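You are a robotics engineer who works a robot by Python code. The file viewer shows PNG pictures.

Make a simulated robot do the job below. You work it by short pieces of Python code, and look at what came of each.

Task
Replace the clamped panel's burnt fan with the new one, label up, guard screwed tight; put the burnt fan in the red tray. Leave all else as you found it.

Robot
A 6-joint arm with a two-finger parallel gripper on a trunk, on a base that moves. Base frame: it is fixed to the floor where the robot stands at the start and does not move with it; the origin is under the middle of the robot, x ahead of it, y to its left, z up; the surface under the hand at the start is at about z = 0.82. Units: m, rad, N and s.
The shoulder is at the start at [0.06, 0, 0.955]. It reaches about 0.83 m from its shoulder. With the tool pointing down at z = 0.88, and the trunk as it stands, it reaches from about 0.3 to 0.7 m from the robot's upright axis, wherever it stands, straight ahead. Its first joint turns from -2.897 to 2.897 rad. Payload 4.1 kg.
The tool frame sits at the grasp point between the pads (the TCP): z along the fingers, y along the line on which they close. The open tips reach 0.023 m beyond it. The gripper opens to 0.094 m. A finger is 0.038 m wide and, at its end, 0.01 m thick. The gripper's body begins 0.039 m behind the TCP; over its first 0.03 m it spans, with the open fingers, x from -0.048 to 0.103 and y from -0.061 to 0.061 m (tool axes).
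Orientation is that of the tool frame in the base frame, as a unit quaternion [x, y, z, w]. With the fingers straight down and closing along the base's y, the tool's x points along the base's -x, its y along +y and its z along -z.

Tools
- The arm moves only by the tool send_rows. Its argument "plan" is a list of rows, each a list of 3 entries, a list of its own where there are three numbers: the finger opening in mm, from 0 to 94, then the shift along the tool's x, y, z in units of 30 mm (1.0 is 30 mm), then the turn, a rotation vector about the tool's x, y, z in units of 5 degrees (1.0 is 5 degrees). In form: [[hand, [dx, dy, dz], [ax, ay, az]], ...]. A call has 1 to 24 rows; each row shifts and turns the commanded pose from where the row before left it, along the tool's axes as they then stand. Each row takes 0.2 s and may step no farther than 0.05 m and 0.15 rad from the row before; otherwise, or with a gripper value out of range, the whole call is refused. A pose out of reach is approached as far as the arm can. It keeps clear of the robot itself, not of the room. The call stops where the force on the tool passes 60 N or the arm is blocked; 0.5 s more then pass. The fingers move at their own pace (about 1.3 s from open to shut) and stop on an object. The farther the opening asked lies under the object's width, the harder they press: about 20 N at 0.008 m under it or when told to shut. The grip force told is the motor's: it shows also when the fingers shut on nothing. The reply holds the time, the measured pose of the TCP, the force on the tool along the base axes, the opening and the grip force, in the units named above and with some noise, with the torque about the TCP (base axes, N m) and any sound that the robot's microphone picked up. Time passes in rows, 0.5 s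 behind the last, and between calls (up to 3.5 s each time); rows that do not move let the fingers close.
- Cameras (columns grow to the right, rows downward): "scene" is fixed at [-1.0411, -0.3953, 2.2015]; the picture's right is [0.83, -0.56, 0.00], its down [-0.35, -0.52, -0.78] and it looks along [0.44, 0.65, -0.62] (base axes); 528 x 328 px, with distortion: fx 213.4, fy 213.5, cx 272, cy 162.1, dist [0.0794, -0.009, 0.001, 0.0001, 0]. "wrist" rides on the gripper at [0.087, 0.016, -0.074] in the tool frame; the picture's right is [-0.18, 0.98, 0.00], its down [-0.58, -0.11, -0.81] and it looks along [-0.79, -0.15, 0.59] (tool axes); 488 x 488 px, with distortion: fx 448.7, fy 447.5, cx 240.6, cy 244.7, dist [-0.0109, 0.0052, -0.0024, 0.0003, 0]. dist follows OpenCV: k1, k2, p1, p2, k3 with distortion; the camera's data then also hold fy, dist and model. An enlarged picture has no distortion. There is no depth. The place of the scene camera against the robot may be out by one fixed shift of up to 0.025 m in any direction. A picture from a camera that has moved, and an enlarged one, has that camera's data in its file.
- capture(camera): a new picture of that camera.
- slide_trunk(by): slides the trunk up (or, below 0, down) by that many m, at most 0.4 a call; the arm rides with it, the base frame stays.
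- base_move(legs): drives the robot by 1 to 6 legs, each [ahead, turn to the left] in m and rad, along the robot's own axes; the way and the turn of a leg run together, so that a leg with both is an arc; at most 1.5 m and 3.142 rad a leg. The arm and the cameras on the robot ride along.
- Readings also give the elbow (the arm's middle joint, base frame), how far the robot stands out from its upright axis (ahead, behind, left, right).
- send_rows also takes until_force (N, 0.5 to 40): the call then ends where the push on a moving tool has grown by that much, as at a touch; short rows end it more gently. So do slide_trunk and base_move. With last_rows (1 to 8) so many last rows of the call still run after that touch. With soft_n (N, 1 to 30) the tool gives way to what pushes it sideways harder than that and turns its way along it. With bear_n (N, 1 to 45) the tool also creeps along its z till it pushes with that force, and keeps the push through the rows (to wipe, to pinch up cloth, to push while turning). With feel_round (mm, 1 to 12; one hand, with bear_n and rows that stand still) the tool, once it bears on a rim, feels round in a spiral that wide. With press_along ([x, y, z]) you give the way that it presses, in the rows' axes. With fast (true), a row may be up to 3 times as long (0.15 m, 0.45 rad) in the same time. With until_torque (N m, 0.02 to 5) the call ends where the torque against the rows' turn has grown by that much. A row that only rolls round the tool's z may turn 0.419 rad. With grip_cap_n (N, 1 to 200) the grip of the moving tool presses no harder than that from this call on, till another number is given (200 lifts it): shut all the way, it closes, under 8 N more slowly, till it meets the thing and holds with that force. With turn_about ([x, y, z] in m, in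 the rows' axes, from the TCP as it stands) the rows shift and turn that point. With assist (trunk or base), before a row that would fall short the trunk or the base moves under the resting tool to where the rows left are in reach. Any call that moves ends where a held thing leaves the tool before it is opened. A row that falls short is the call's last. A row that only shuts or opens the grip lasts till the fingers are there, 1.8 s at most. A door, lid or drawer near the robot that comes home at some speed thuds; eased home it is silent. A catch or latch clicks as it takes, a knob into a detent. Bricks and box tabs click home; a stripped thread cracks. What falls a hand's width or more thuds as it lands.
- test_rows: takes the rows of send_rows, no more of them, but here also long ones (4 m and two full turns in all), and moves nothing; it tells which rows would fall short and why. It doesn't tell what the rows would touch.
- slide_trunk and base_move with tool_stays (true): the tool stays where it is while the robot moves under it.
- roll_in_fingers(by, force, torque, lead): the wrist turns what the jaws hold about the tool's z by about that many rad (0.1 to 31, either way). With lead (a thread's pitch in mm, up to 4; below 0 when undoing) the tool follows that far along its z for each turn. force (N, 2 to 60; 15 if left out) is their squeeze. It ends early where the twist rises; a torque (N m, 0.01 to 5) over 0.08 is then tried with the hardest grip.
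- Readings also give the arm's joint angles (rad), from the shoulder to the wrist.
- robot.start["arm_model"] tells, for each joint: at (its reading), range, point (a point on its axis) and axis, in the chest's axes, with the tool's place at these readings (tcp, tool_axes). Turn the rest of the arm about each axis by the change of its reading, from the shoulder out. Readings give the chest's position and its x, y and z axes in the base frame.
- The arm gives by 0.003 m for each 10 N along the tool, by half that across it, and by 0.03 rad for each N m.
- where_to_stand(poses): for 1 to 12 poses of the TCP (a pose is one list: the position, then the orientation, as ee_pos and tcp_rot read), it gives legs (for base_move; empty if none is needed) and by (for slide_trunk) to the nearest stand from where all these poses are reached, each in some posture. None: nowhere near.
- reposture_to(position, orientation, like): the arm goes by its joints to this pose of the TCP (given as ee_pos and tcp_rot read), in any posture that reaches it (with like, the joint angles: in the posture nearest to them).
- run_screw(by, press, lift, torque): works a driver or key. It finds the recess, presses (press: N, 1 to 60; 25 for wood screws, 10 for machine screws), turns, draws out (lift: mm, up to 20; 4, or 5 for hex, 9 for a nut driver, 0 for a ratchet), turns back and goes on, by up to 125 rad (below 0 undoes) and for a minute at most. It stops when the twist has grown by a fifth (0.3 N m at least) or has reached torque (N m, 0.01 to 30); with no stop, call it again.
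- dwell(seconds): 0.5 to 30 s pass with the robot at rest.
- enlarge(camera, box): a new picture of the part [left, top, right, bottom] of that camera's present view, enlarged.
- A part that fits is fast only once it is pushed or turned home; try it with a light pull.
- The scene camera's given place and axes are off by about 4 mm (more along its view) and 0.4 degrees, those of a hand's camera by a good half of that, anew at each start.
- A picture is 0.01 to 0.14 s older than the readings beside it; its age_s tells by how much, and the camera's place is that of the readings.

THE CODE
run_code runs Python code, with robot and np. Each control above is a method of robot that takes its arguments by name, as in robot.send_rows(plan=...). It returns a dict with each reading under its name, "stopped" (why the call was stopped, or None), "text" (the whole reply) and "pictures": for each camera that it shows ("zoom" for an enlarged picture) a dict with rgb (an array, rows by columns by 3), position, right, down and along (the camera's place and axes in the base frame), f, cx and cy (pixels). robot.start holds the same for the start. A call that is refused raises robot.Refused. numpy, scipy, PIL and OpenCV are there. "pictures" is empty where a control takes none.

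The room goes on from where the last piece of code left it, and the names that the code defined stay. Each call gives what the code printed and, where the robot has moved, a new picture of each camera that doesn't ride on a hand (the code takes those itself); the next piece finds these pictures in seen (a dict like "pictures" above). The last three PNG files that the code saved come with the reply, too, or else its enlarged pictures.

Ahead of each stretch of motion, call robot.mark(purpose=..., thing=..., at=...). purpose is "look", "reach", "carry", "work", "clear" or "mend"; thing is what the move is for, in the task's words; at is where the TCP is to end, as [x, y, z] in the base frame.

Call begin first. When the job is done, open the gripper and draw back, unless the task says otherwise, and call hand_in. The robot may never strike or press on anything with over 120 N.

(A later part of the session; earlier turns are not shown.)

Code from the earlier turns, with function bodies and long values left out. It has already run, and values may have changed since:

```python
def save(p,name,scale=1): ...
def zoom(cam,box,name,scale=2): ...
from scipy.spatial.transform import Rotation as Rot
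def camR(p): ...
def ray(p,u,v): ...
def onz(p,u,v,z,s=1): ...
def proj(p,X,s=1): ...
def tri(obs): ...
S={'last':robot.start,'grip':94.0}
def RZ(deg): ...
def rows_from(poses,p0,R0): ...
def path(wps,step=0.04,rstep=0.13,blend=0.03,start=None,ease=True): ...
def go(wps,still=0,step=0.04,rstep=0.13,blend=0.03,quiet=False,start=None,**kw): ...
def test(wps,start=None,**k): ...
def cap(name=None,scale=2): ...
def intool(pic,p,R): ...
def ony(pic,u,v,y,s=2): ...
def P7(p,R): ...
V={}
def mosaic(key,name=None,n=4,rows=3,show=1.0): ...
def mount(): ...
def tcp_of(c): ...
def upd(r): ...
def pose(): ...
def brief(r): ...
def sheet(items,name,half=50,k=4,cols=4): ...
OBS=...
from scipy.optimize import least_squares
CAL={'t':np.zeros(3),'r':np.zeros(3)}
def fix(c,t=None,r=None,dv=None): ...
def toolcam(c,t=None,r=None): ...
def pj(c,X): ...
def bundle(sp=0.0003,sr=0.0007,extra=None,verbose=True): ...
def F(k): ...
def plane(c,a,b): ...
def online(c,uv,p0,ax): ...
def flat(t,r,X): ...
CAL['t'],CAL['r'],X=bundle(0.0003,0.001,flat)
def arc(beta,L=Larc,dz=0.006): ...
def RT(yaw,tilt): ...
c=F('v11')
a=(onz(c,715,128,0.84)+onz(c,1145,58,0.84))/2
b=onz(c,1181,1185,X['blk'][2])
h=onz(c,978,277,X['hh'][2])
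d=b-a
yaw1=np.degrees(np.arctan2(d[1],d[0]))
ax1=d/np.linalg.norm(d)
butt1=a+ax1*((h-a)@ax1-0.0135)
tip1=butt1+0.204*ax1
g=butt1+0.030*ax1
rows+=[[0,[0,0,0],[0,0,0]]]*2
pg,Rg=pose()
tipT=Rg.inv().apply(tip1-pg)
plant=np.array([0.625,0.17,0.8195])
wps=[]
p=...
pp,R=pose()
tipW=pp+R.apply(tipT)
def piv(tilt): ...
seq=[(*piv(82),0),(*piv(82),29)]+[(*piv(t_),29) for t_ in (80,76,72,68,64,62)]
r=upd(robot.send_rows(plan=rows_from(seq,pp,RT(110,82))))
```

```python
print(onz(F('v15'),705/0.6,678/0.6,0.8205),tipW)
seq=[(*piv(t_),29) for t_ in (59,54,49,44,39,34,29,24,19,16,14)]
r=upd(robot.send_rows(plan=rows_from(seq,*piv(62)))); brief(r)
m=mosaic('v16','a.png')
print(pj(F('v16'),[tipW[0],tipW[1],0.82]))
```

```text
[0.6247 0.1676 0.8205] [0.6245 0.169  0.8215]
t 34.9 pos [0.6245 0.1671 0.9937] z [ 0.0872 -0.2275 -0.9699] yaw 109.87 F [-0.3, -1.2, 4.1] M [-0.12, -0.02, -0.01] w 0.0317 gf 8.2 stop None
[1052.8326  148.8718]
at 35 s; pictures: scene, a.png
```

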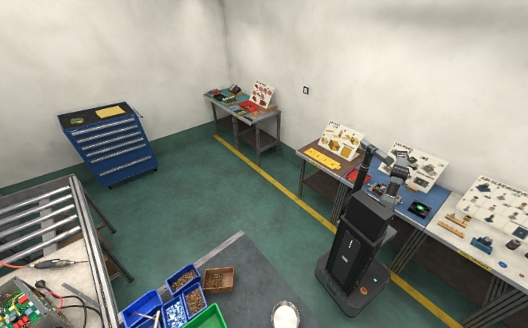

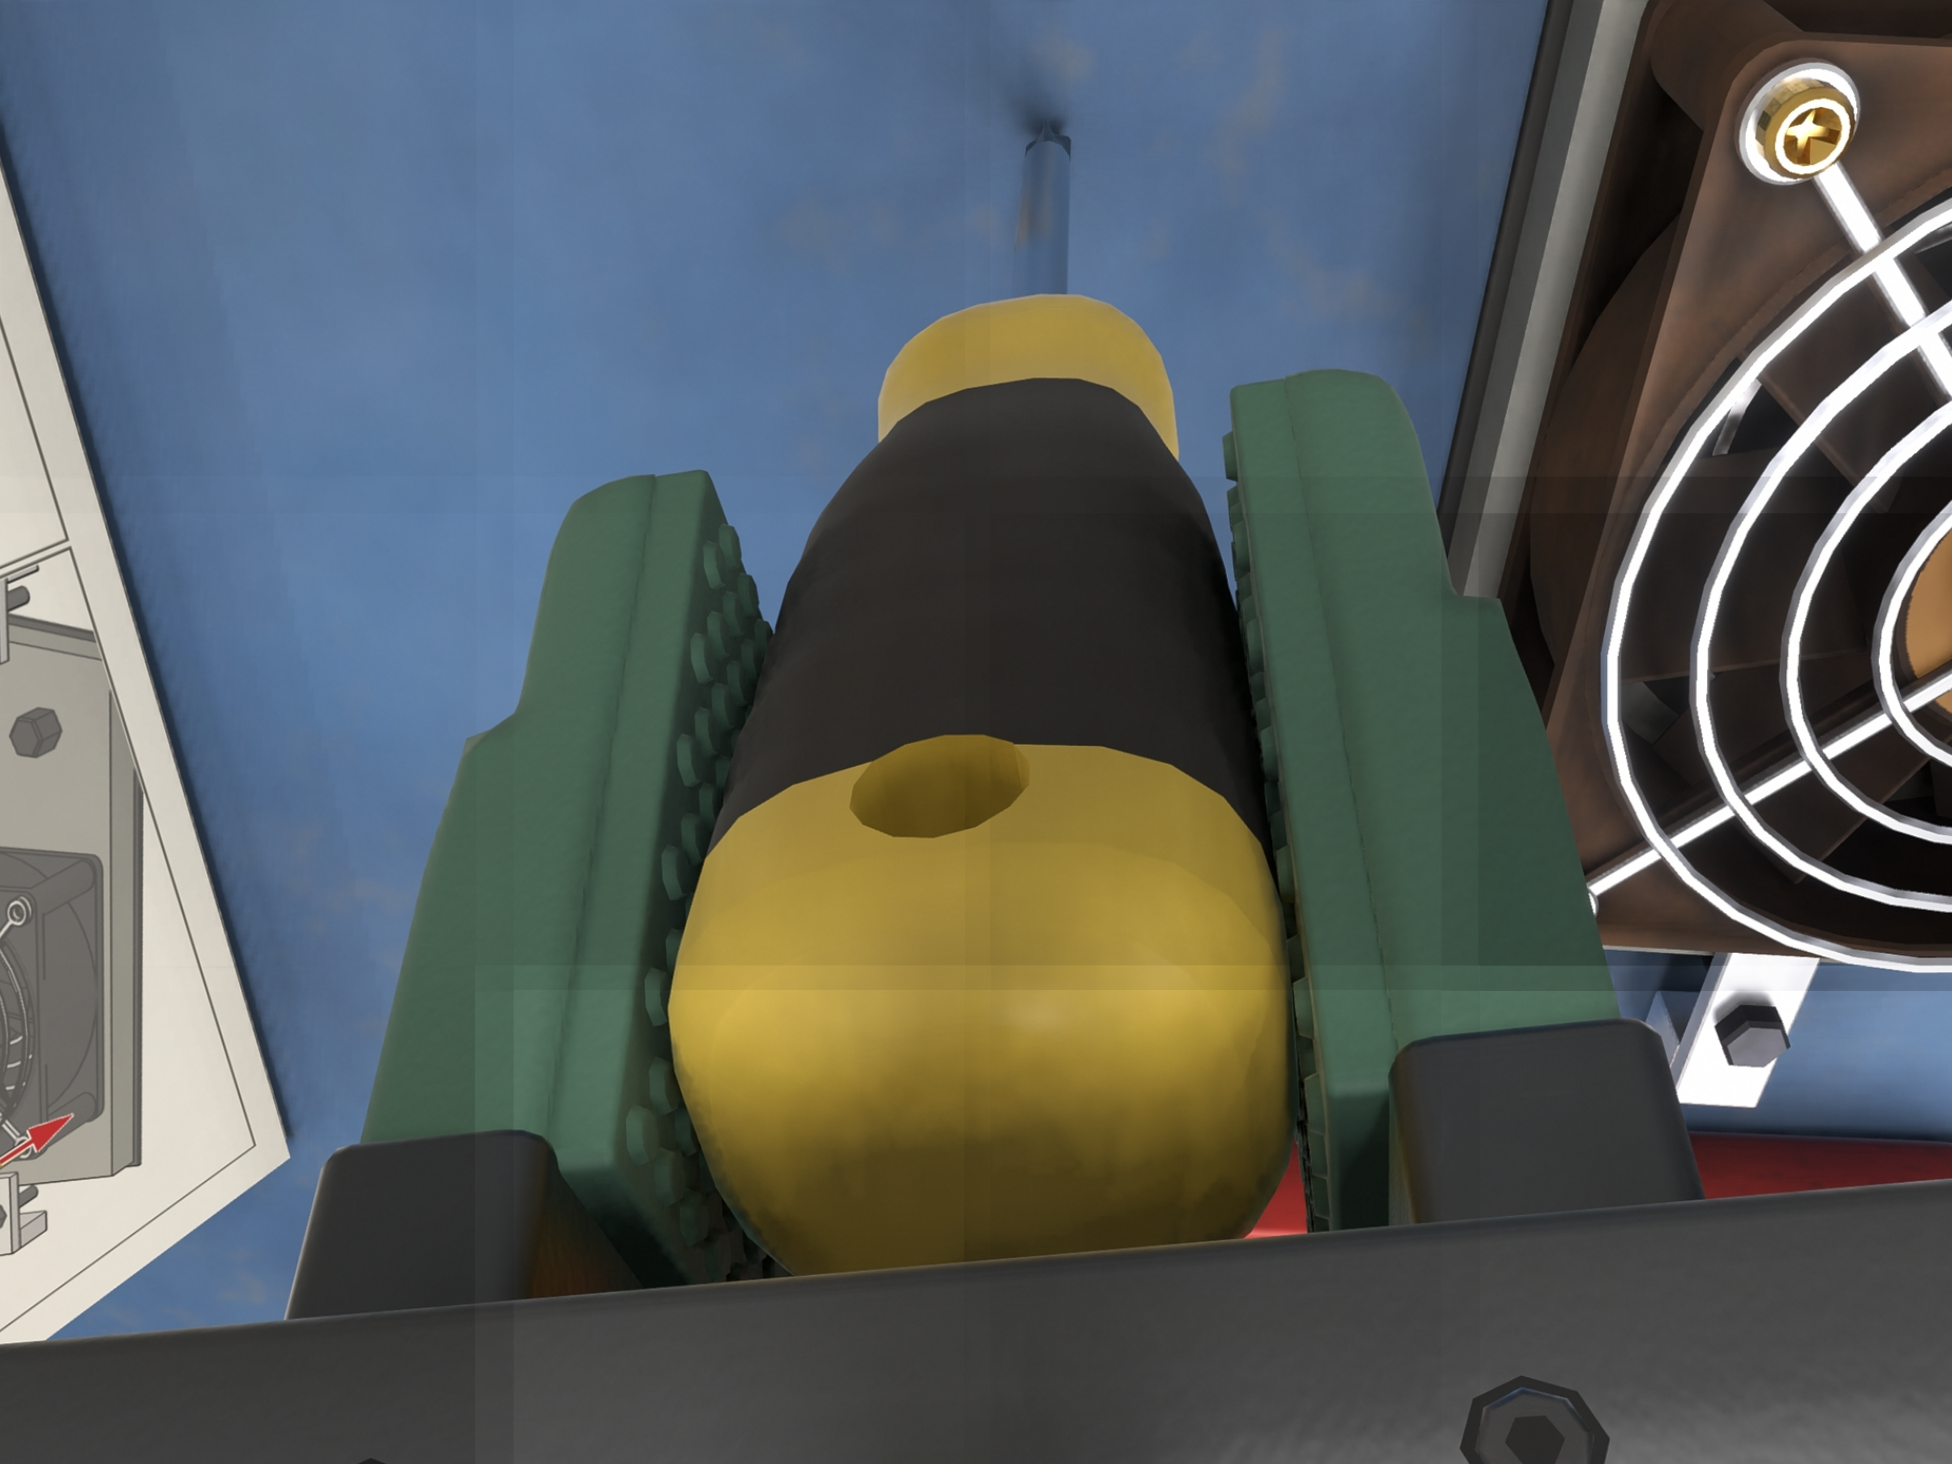

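```python
def s6(u,v): return ((u+.5)/0.6-.5,(v+.5)/0.6-.5)
OBS['v14']=dict(pFR=s6(1032.5,528))
OBS['v15']=dict(h1=s6(388.5,140),b1=s6(455,73),b4=s6(345,70.5),b3=s6(298.5,348),pFR=s6(1012,279.5),sB=s6(1094,608))
OBS['v16']=dict(sB=(1811,134))
sheet([(k,n,*uv) for k in ('v14','v15','v16') for n,uv in OBS[k].items()]+[('v16','tip',1048,128),('v15','tip',*s6(705,678))],'a.png',half=40,k=4,cols=5)
t,r_,X=bundle(0.0003,0.001,flat); print(S['seam'])
for n in X: print(n,X[n])
```

```text
t mm [ 1.5446 -2.5436  1.631 ] +- [0.3625 0.1497 0.3667] r mrad [3.3402 1.9947 0.8299] +- [0.893  1.0047 0.8944] rms 0.3661756117024495 cost 47.506469116026175
   v1 [-0.18 -0.41  0.13 -0.33 -0.67 -0.54]
   v2 [ 0.11  0.25 -0.13  0.74  0.37  0.01]
   v3 [ 0.81  0.27 -0.22  0.11 -1.11 -0.39]
   v4 [-0.02 -0.24 -0.25 -0.48  0.    0.14]
   v14 [ 0.37 -0.07  0.01 -0.13 -0.65  0.5 ]
   v15 [-0.69  0.    0.26 -0.28  1.08 -0.44]
   v16 [-0.4   0.18  0.2   0.16  0.68 -0.29]
[0.0195 0.0043 0.0223]
b1 [0.7269 0.0269 0.8482]
b2 [0.7163 0.1064 0.8482]
b3 [0.7479 0.1104 0.8483]
b4 [0.7584 0.031  0.8482]
blk [0.6573 0.3139 0.8281]
eFL [0.535  0.2413 0.8772]
eNR [0.4446 0.1234 0.8772]
h1 [0.74   0.0488 0.8482]
h2 [0.7347 0.0886 0.8482]
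hh [0.6778 0.1397 0.8519]
knob [0.4899 0.1823 0.8901]
pFL [0.5426 0.2804 0.8363]
pFR [0.5729 0.052  0.8363]
r1 [0.5423 0.0886 0.8467]
r2 [0.5447 0.0688 0.8469]
sB [0.5489 0.1373 0.8812]
at 35 s; pictures: a.png
```

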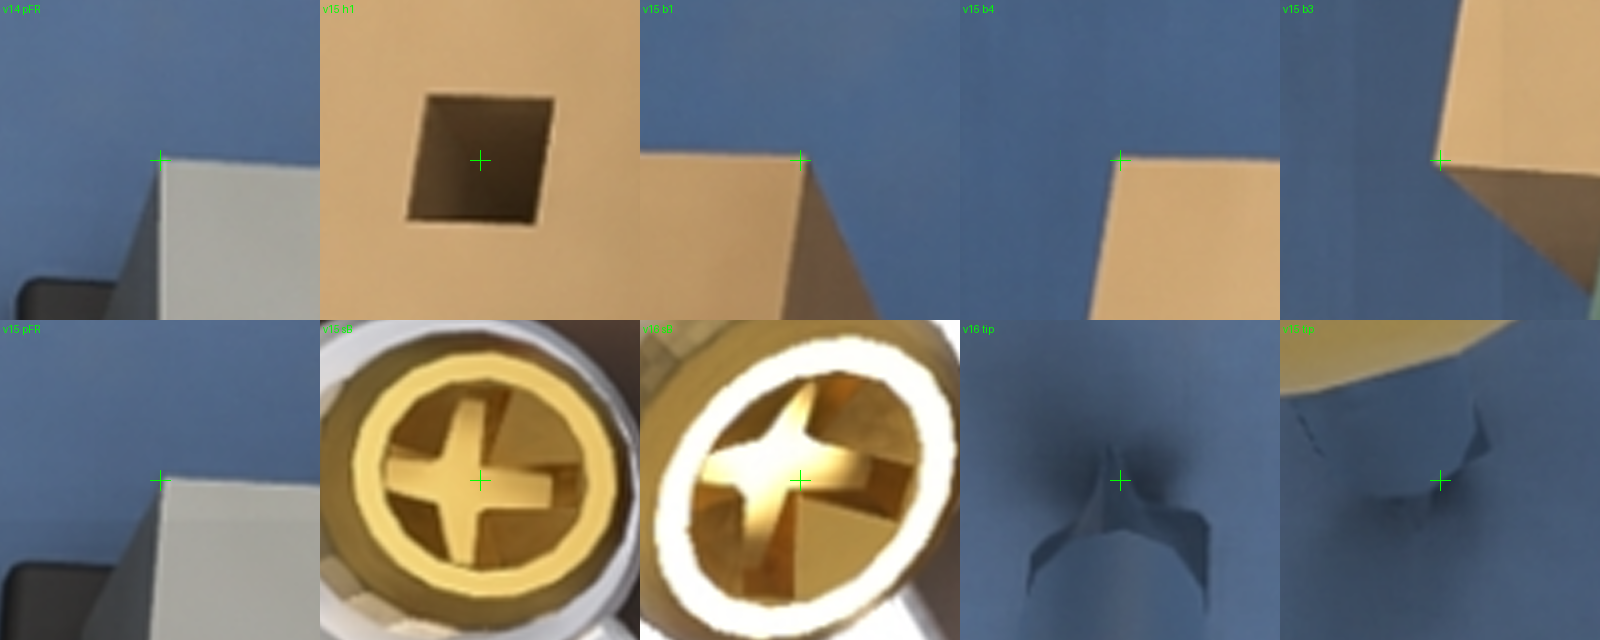

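```python
OBS['v15']['sB']=(OBS['v15']['sB'][0]+1,OBS['v15']['sB'][1]-1.3); OBS['v16']['sB']=(1812,135.5)
CAL['t'],CAL['r'],X=bundle(0.0004,0.001,flat,verbose=False)
c=F('v16'); tW=onz(c,1047,133,0.8203); print('tip',tW,'sB from this view',onz(c,1812,135.5,X['sB'][2]))
p,R=tcp_of(V['v16']); tt=R.inv().apply(tW-p); print('tip in tool',tt,np.linalg.norm(tt))
def handle_fit(m,uv,tt):
    tc=toolcam(m)
    def f(a):
        u=np.array([-np.sin(a[0]),0,np.cos(a[0])]);n=np.array([np.cos(a[0]),0,np.sin(a[0])]); return pj(tc,tt*[1,0,1]-u*0.1895+n*0.0153+[0,a[1],0])-uv
    s=least_squares(f,[0.1,0]); a=s.x[0]; n=np.array([np.cos(a),0,np.sin(a)]); print('phi',np.degrees(a),'e',tt@n,'y',s.x[1])
handle_fit(V['v16'],(939,786),tt)
p14=piv(14)[0]; err=p-p14; print('err',err)
end=np.r_[tW[:2],piv(0)[0][2]-0.001]
seq=[(p14+(end-p14)*f,RT(110,14*(1-f)),29) for f in (0.2,0.5,0.8,1.0)]+[(end,RT(110,0),0)]
r=upd(robot.send_rows(plan=rows_from(seq,*piv(14)))); S['grip']=0; brief(r)
m=mosaic('v17','a.png')
p,R=pose(); tipT=R.inv().apply(tW-p); print(tipT)
```

```text
tip [0.6256 0.1669 0.8203] sB from this view [0.5494 0.1371 0.8814]
tip in tool [-0.0416 -0.0002  0.1683] 0.17336976908025814
phi 15.039126619036553 e 0.0034530687901793682 y -0.00042033012504794266
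err [-0.0004 -0.0006  0.0033]
t 36.7 pos [0.6255 0.1682 0.9937] z [ 0.0043  0.0044 -1.    ] yaw 109.86 F [-0.8, -1.2, 6.6] M [-0.12, 0.12, -0.01] w 0.0315 gf 19.3 stop None
[0.0017 0.0013 0.1734]
at 37 s; pictures: scene, a.png
```

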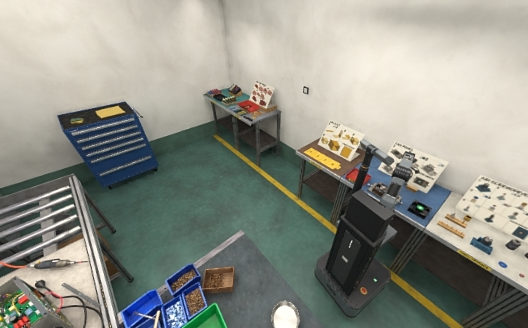

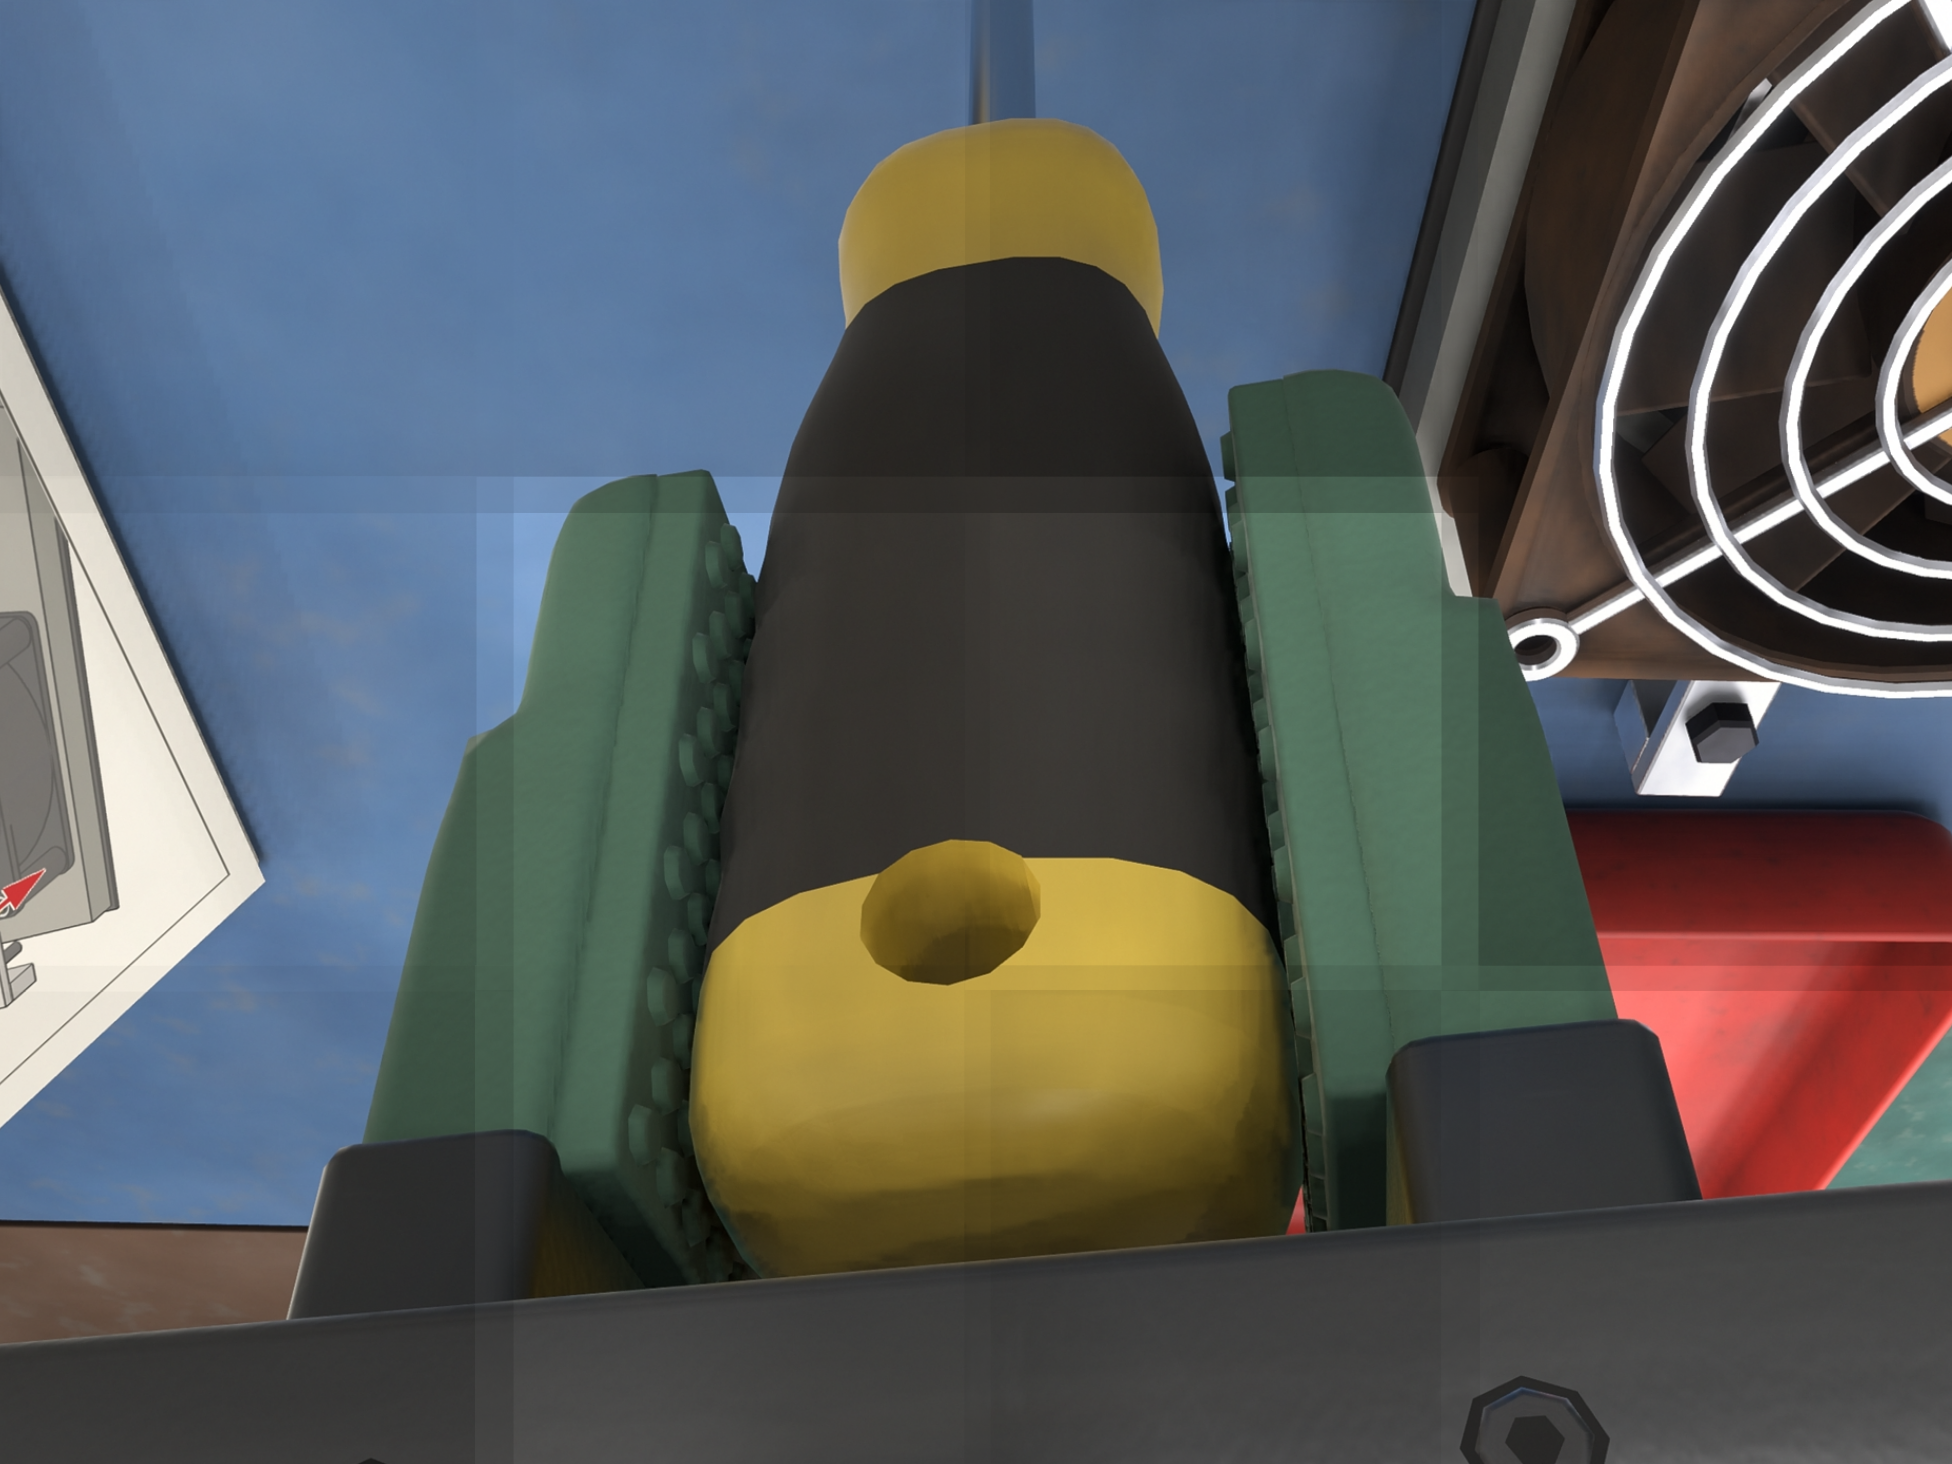

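```python
p,R=pose(); S['cmd']=(p-[0,0,0.002],R); S['n']=1
def apply_rows(rows,p,R):
    for g_,d,a in rows:
        p=p+R.apply(np.array(d)*0.03); R=R*Rot.from_rotvec(np.array(a)*np.radians(5))
    return p,R
def resync(): S['cmd']=pose(); S['n']=1
def send(rows,loaded=False,quiet=False,**kw):
    for i in range(0,len(rows),24):
        ch=rows[i:i+24]; r=robot.send_rows(plan=ch,**kw); S['cmd']=apply_rows(ch,*S['cmd']); S['grip']=ch[-1][0]
        if r['stopped']: break
    upd(r)
    if r['stopped'] or 'commanded pose' in r['text']: resync()
    elif not loaded and np.linalg.norm(r['force'])<2.5:
        S['n']=min(S['n']+1,4); p,R=pose(); cp,cR=S['cmd']
        S['cmd']=(cp+(p-cp)/S['n'],cR*Rot.from_rotvec((cR.inv()*R).as_rotvec()/S['n']))
    if not quiet: brief(r)
    return r
def go(wps,still=0,step=0.04,rstep=0.13,blend=0.03,start=None,then=None,**kw):
    rows,g_=path(wps,step,rstep,blend,start or S['cmd'])
    rows+=[[float(g_ if then is None else then),[0,0,0],[0,0,0]]]*(still if then is None else max(still,1))
    return send(rows,**kw)
tipT=np.array([0.001,0.0,0.1734])
sB=np.array([0.5491,0.1372,0.8812])
Rr=RZ(110); tgt=sB+[0,0,0.006]-Rr.apply(tipT)
robot.mark(purpose='reach',thing='far guard screw',at=[float(x) for x in tgt])
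r=go([(p+[-0.01,-0.004,0.082],Rr),(tgt+[0.008,0.003,0.012],Rr),(tgt,Rr)],step=0.03,blend=0.015)
m=mosaic('v18','a.png')
z=zoom('scene',[360,152,434,198],'b.png')
p,R=pose(); print(p+R.apply(tipT)-sB)
```

```text
t 38.6 pos [0.5505 0.1378 1.0577] z [-0.0072  0.0012 -1.    ] yaw 110.32 F [-0.2, -0.5, -1.0] M [-0.01, -0.01, -0.04] w 0.0315 gf 19.5 stop None
[ 0.0005 -0.0001  0.0031]
at 39 s; pictures: scene, a.png, b.png
```

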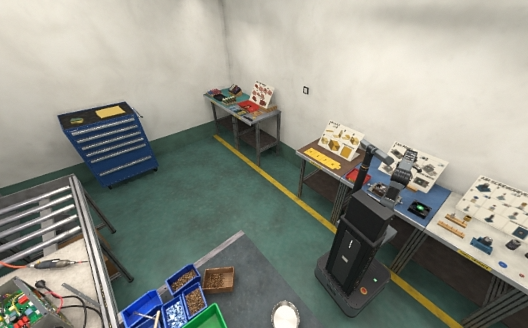

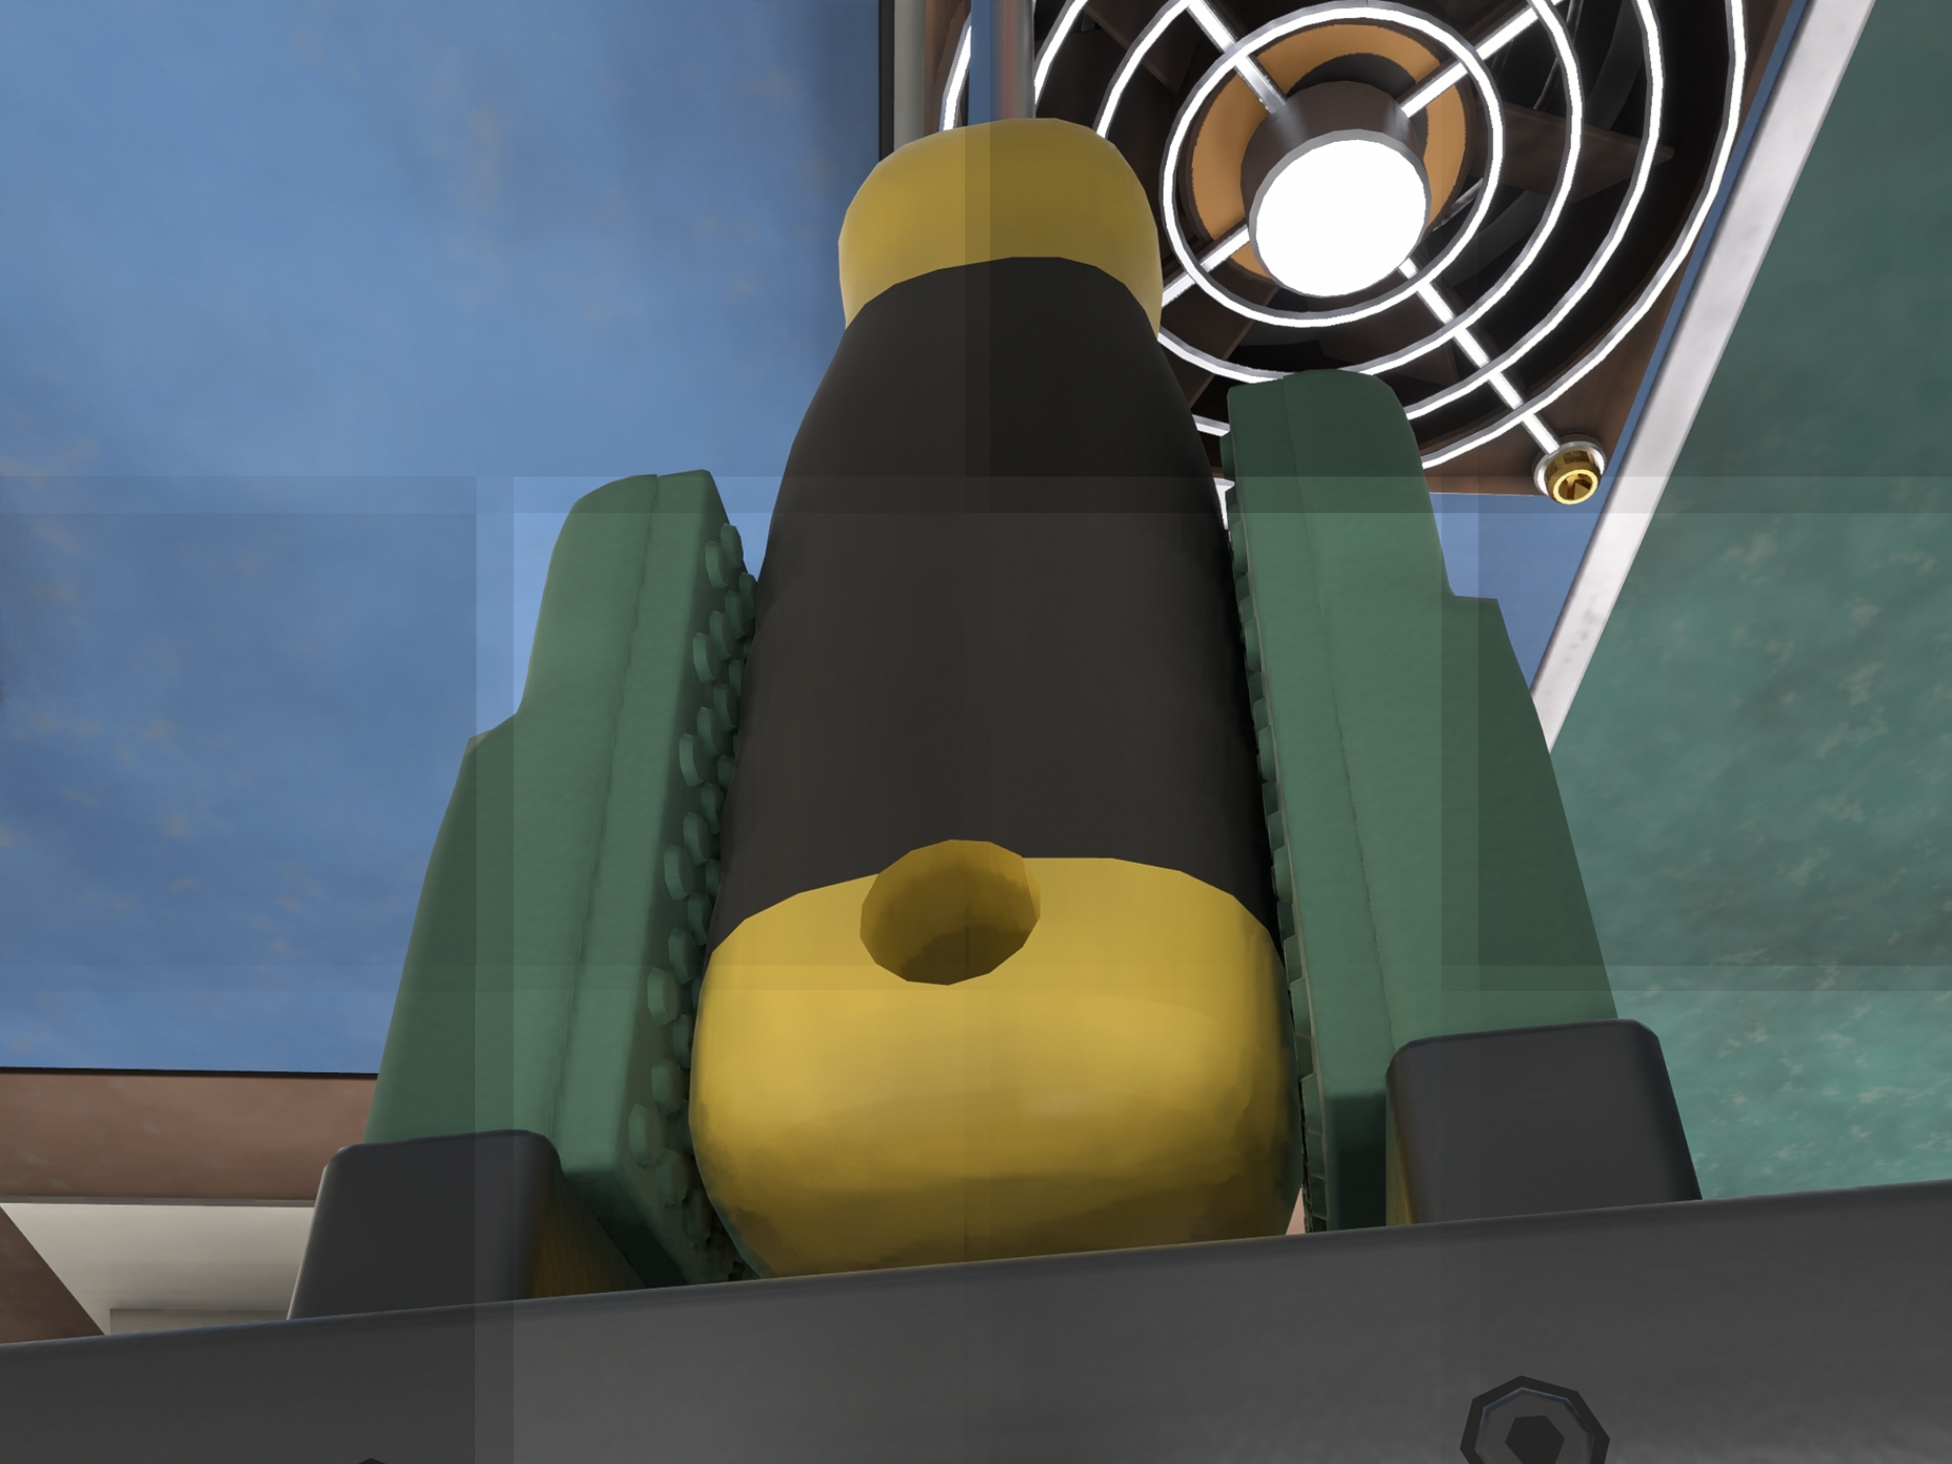

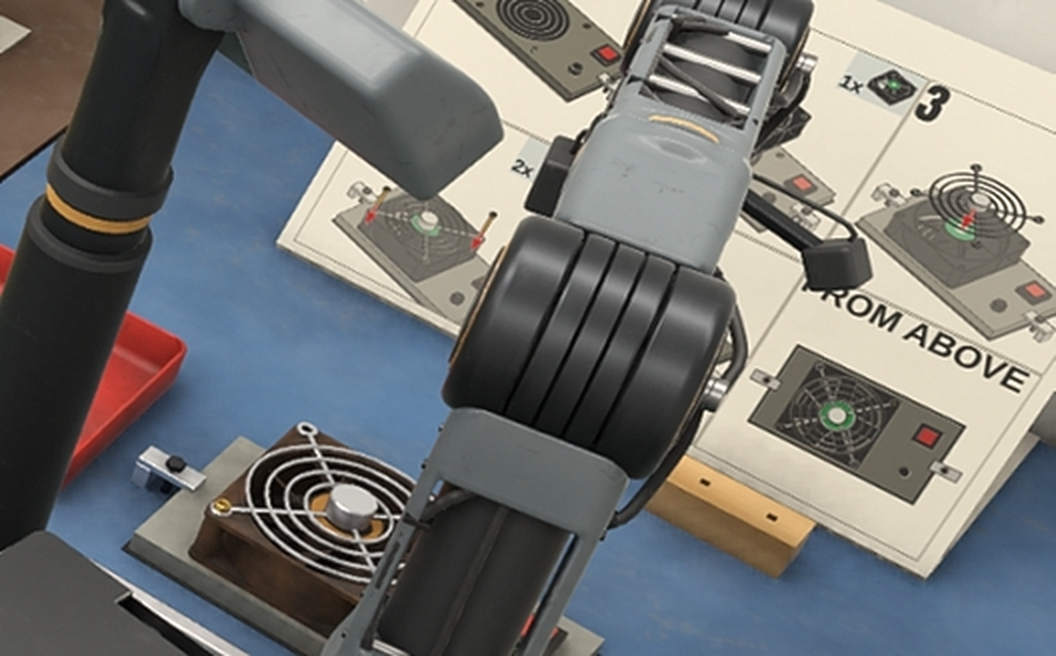

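```python
def drv_frame(phi,tip,ydir=0):
    u=np.array([-np.sin(phi),ydir,np.cos(phi)]);n=np.array([np.cos(phi),0,np.sin(phi)]);return u,n
# reference: v16 (tip seen). features on the camera-side face: (distance from tip, radius)
tc=toolcam(V['v16']); tt16=np.array([-0.0416,0,0.1683]); u16,n16=drv_frame(np.radians(15.04),tt16)
FE={}
for nme,uv,rad in [('hole',(939,786),0.0153),('bound',(1006,381),0.0118),('collar',(1016,297),0.011)]:
    s=least_squares(lambda a:pj(tc,tt16-u16*a[0]+n16*rad+[0,a[1],0])-uv,[0.15,0]); FE[nme]=(s.x[0],rad); print(nme,s.x)
def fit_driver(obs,ztip=None):
    def f(a):
        tip=np.array([a[1],0,a[2]]);u,n=drv_frame(a[0],tip);o=[]
        for i,(k,uv) in enumerate(obs.items()): o+=list(pj(tc,tip-u*FE[k][0]+n*FE[k][1]+[0,a[3+i],0])-uv)
        o.append((a[2]-(ztip or 0.173))/(0.0002 if ztip else 0.005)); return o
    s=least_squares(f,[0,0,0.173]+[0]*len(obs),x_scale=1e-3); a=s.x
    print('phi %.2f'%np.degrees(a[0]),'tip x,z',a[1:3],'e %.4f'%(a[1]*np.cos(a[0])+a[2]*np.sin(a[0])),'res',s.fun.round(1)); return a
a=fit_driver({'hole':(951,912),'bound':(980,262),'collar':(982,123)},0.1734)
print('shaft pred',pj(tc,[[0.002,0,0.095],[0.002,0,0.11],[0.002,0.001,0.11]]))
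sheet([('v18','shaft',1002,50),('v18','sA',1574,486),('v18','knob',1340,217)],'a.png',half=100,k=3,cols=3)
print('sA',tri([(F('v1'),*OBS['v1']['sA'],1),(F('v18'),1574,486,1)]),onz(F('v18'),1574,486,0.8812),onz(F('v18'),1340,217,X['knob'][2]),X['knob'],X['sB'])
```

```text
hole [ 0.1896 -0.0004]
bound [0.1248 0.0003]
collar [0.1021 0.0003]
phi 1.11 tip x,z [-0.0004  0.1733] e 0.0030 res [-0.1 -0.6  0.4  2.6 -0.4 -2.  -0.5]
shaft pred [[ 998.7464   98.9825]
 [ 997.5505   21.3077]
 [1007.4731   19.4175]]
sA (array([0.4316, 0.2286, 0.8798]), [0.0001377254159374825, 0.0001377254159374408]) [0.4324 0.2274 0.8812] [0.4912 0.1819 0.8903] [0.4898 0.1823 0.8903] [0.5488 0.1373 0.8814]
at 39 s; pictures: a.png
```

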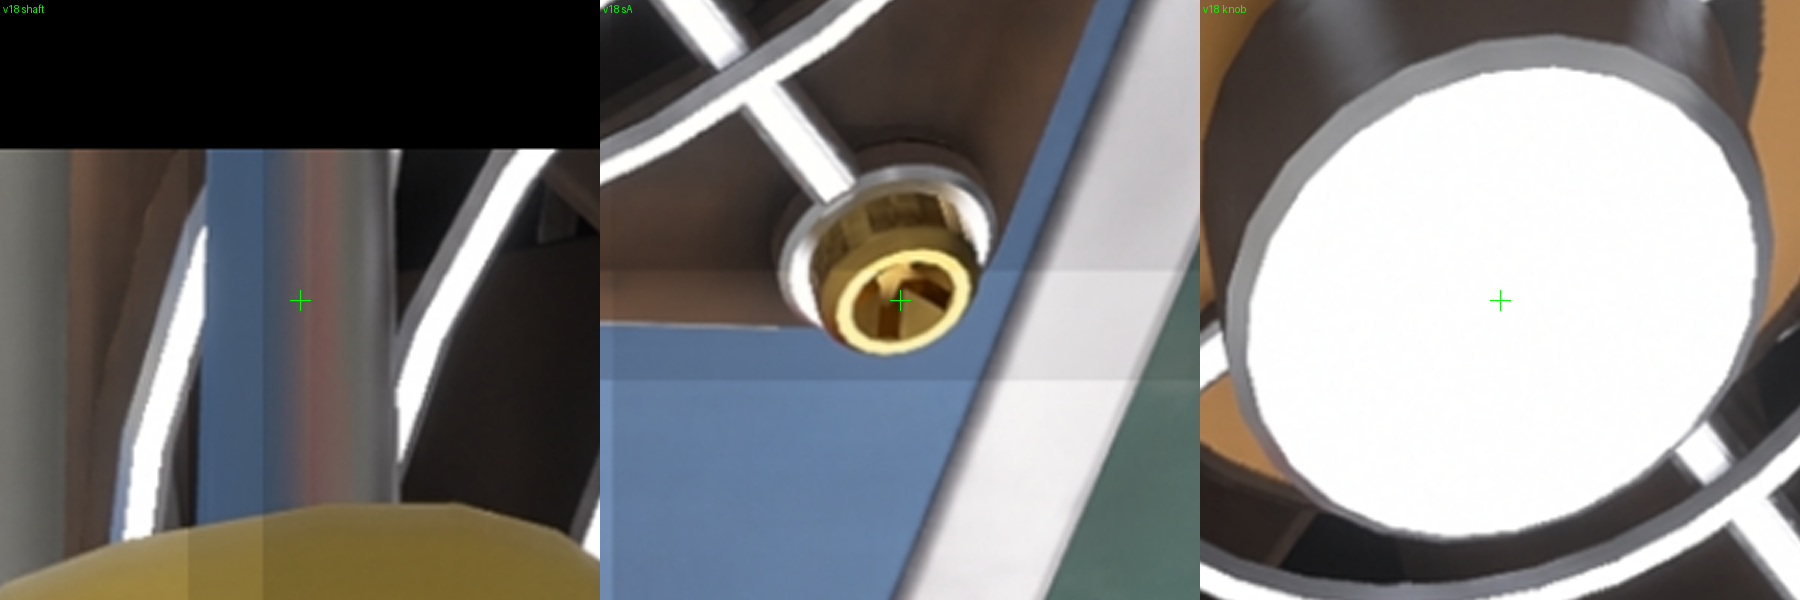

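```python
tipT=np.array([0.0005,0.0005,0.1734])
p,R=pose(); print(p+R.apply(tipT)-sB)
robot.mark(purpose='work',thing='far guard screw',at=[float(x) for x in p])
r=upd(robot.run_screw(by=-25,press=10,lift=4)); resync(); print(r['text']); brief(r)
m=mosaic('v19','a.png',show=0.6)
p,R=pose(); print(p+R.apply(tipT)-sB)
```

```text
[-0.0001  0.0002  0.0031]
clock: 101.2
ee_pos: [0.5474, 0.1378, 1.0517]
tcp_rot: [0.058, 0.998, 0.0, 0.0]
force: [-0.5, 0.0, 0.2]
mean force: [0.08, 0.12, 2.96]
moment: [0.03, -0.05, -0.01]
grip_width: 0.0315
gripper_force: 19.4
joint angles: [-0.342, 0.12, 0.0, 1.651, -0.002, 1.37, 0.459]
elbow: [0.2306, 0.0241, 1.2595]
trunk travel left (down, up): [-0.385, 0.205]
robot x, y, heading: [0.1013, 0.0034, -0.001]
stands out: [0.497, 0.255, 0.276, 0.268]
chest position: [0.101, 0.0015, 0.9544]
chest axes: [[1.0, 0.0001, 0.0], [-0.0001, 1.0, -0.0001], [0.0, 0.0001, 1.0]]
turned: 0.0
stopped: the bit has found no recess
t 101.2 pos [0.5478 0.1381 1.0529] z [ 0.0006 -0.0006 -1.    ] yaw -6.59 F [-0.5, 0.0, 0.2] M [0.03, -0.05, -0.01] w 0.0315 gf 19.4 stop the bit has found no recess
   > mean force: [0.08, 0.12, 2.96]
   > turned: 0.0
   > stopped: the bit has found no recess
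[-0.0016  0.0014 -0.0017]
at 101 s; pictures: scene, a.png
```

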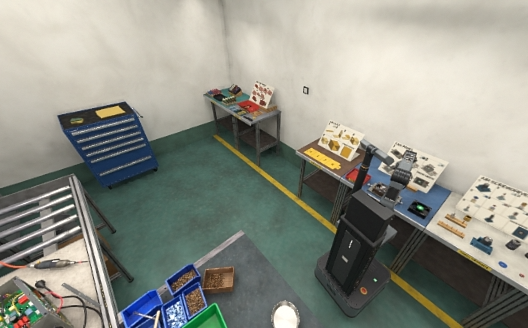

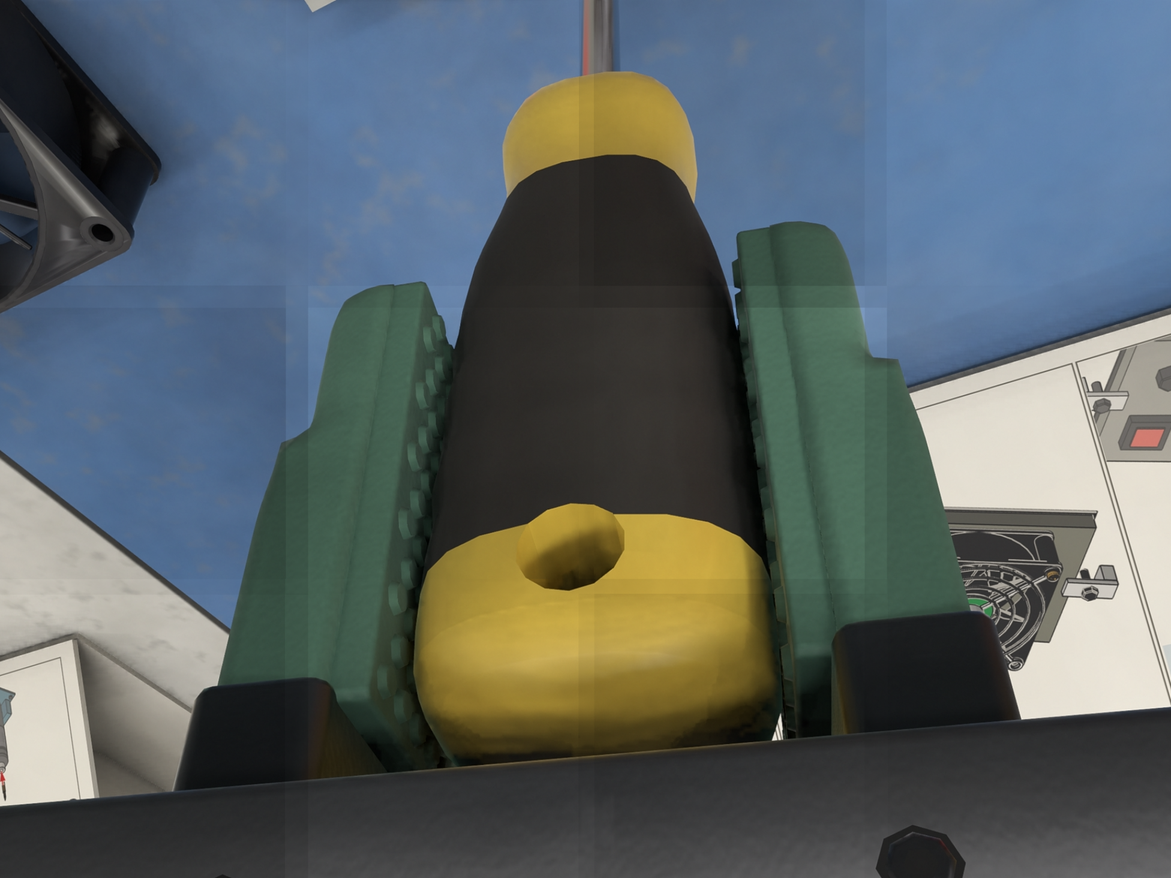

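```python
def tipinfo(s):
    p,R=pose(); print('   tip-screw mm',((p+R.apply(tipT)-s)*1e3).round(2))
def yaw_of(R):
    M=R.as_matrix(); return np.degrees(np.arctan2(-M[0,1],M[1,1]))
p,R=pose(); y0=yaw_of(R)
robot.mark(purpose='work',thing='far guard screw',at=[float(x) for x in p])
Rr=RZ(y0); tgt=sB+[0,0,-0.0015]-Rr.apply(tipT)
rows=rows_from([(tgt,Rr,0)],*S['cmd'])+[[0,[0,0,0],[0,0,0]]]*5
r=send(rows,loaded=True,bear_n=8); tipinfo(sB)
r=send([[0,[0,0,0],[0,0,-1.0]]]*18,loaded=True,bear_n=10,until_torque=0.15); tipinfo(sB)
```

```text
t 102.6 pos [0.5504 0.1359 1.0525] z [-0.0037  0.0037 -1.    ] yaw -6.62 F [-1.3, 0.4, 6.2] M [0.13, 0.23, -0.01] w 0.0315 gf 19.3 stop None
   > mean force: [-1.65, 0.69, 6.58]
   tip-screw mm [ 0.22 -0.13 -2.1 ]
t 106.7 pos [0.5494 0.1363 1.0512] z [ 0.0063  0.0055 -1.    ] yaw 82.98 F [-0.9, 1.5, 8.0] M [0.17, 0.0, -0.02] w 0.0315 gf 19.2 stop None
   tip-screw mm [ 0.8  -0.39 -3.36]
at 107 s; pictures: scene
```

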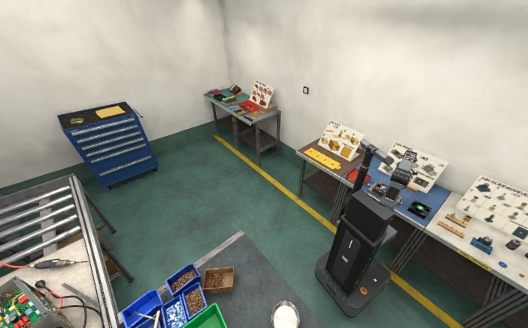

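```python
r=send([[0,[0,0,0],[0,0,-2.0]]]*5+[[0,[0,0,0],[0,0,0]]]*2,loaded=True,bear_n=10,until_torque=0.5); tipinfo(sB)
p,R=pose(); y0=yaw_of(R); S['cmd']=(p-[0,0,0.003],R); S['n']=1
Rr=RZ(y0); tgt=p+[0,0,0.012]+Rr.apply([0.038,0,0])
robot.mark(purpose='look',thing='far guard screw',at=[float(x) for x in tgt])
r=go([(p+[0,0,0.012],Rr),(tgt,Rr)],step=0.012,blend=0.002)
m=mosaic('v20','a.png',show=0.6,rows=1)
uv=pj(F('v20'),sB); print(uv); sheet([('v20','sB',*uv)],'b.png',half=100,k=4,cols=1)
```

```text
t 108.3 pos [0.5504 0.1348 1.0522] z [ 0.0065  0.0108 -0.9999] yaw 133.04 F [0.3, 1.2, 8.3] M [0.21, -0.04, -0.02] w 0.0315 gf 20.0 stop None
   > mean force: [-0.54, 1.46, 9.02]
   tip-screw mm [ 2.4  -1.2  -2.39]
t 109.8 pos [0.5753 0.1082 1.0618] z [ 0.0001 -0.0137 -0.9999] yaw 133.13 F [-0.5, 0.2, -1.7] M [0.01, 0.02, -0.02] w 0.0315 gf 19.4 stop None
[1029.0048   86.4724]
at 110 s; pictures: scene, a.png, b.png
```

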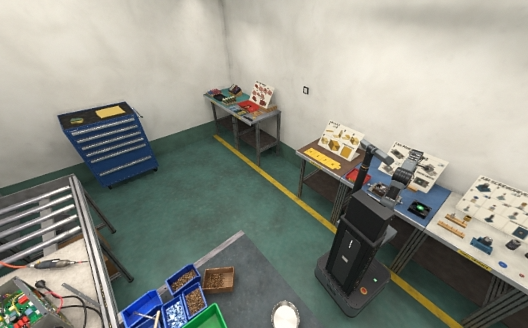

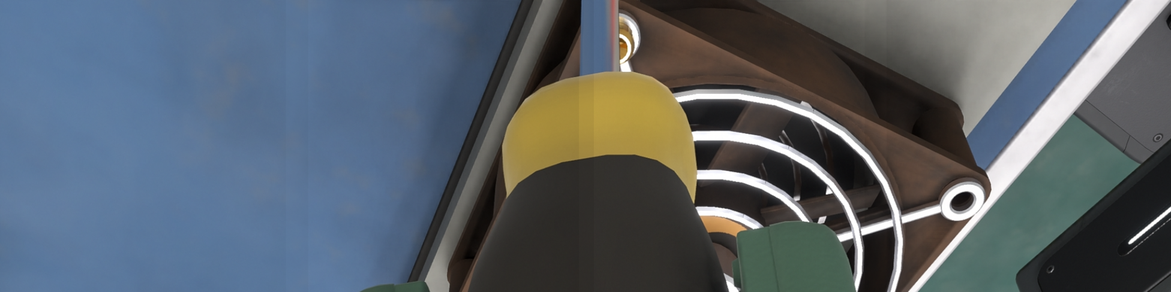

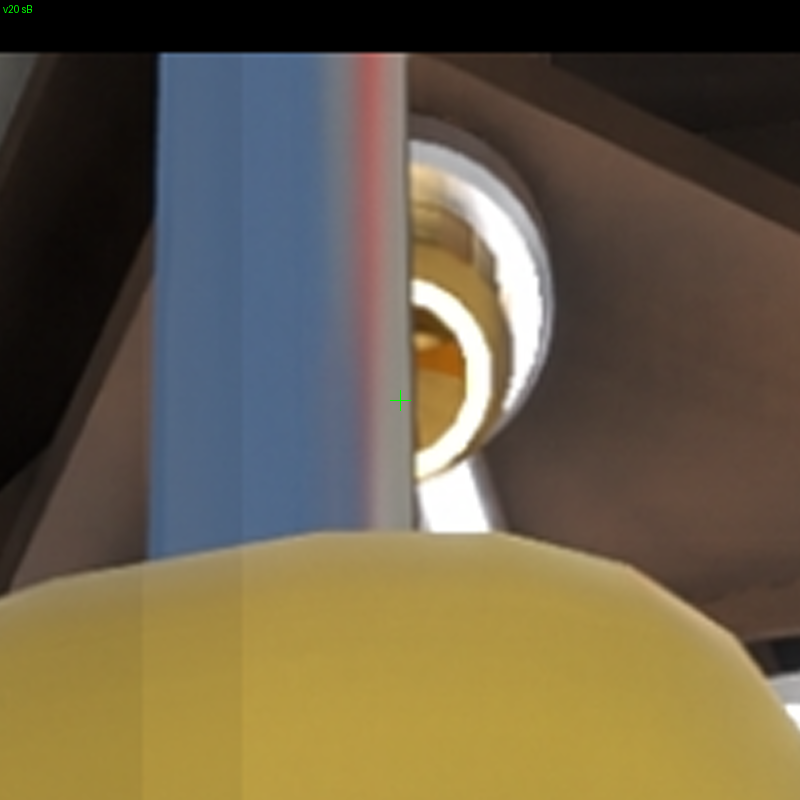

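```python
tipT=np.array([-0.0004,0.0004,0.1734])
p,R=pose(); S['cmd']=(p,Rot.from_rotvec([-0.012,0.003,0])*RZ(yaw_of(R))); S['n']=2
print(S['cmd'][1].as_matrix()[:,2])
sBw=np.array([0.5502,0.1372,0.8812])
def roll_rows(deg,g_=0,mx=23.5):
    n=int(np.ceil(abs(deg)/mx)); return [[g_,[0,0,0],[0,0,-deg/n/5]]]*n     # +deg = counter-clockwise from above = undo
def zrow(dz,g_=0): return [[g_,[0,0,0],[0,0,0]]] if dz==0 else [[g_,[0,0,-dz/0.03],[0,0,0]]]
LOG=[]
def note(r,s):
    p,R=pose(); d=(p+R.apply(tipT)-s)*1e3; LOG.append((d[2],r['force'][2],S['cmd'][0][2]))
    print('t %.1f'%r['clock'],'tip',d.round(1),'ee z %.1f'%((r['ee_pos'][2]-tipT[2]-s[2])*1e3),'cmd %.1f'%((S['cmd'][0][2]-tipT[2]-s[2])*1e3),'yaw %.0f'%yaw_of(R),'F',r['force'],'M',r['moment'],r['grip_width'],r['stopped'] or '',[l for l in r['text'].split('\n') if 'sound' in l or 'hear' in l])
def stroke(s,rise,lift=0.006):
    r=send(zrow(lift)+roll_rows(-278)+zrow(-lift+rise),loaded=True,quiet=True)
    if r['stopped']: note(r,s); return r
    r=send(roll_rows(278),loaded=True,quiet=True); note(r,s); return r
top=sBw+[0,0,tipT[2]]
robot.mark(purpose='work',thing='far guard screw',at=[float(x) for x in top])
rows,_=path([(top+[0,0,0.004],RZ(115))],step=0.02,start=S['cmd'])
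r=send(rows+roll_rows(-170),quiet=True); note(r,sBw)
rows=rows_from([(top+[0,0,-0.001],RZ(-55),0),(top+[0,0,-0.005],RZ(-55),0)],*S['cmd'])
r=send(rows+roll_rows(214),loaded=True,quiet=True); note(r,sBw)
for i in range(2): r=stroke(sBw,0.0005)
```

```text
[-0.003  -0.012  -0.9999]
t 112.7 tip [0.9 2.3 4.8] ee z 4.3 cmd 4.3 yaw -55 F [0.4, -0.6, -0.7] M [-0.02, 0.0, 0.0] 0.0315  []
t 115.5 tip [-0.1 -1.  -0.2] ee z -0.7 cmd -5.0 yaw 159 F [-1.0, -0.4, 8.4] M [0.05, 0.22, -0.05] 0.0315  []
t 121.5 tip [-0.7 -1.6  1.3] ee z 1.1 cmd -4.5 yaw 159 F [-1.2, -0.9, 10.4] M [-0.09, 0.25, 0.0] 0.0315  []
t 127.3 tip [-0.5 -1.9  1.7] ee z 0.6 cmd -4.0 yaw 159 F [-2.2, -0.2, 12.5] M [-0.2, 0.28, 0.0] 0.0315  []
at 127 s; pictures: scene
```

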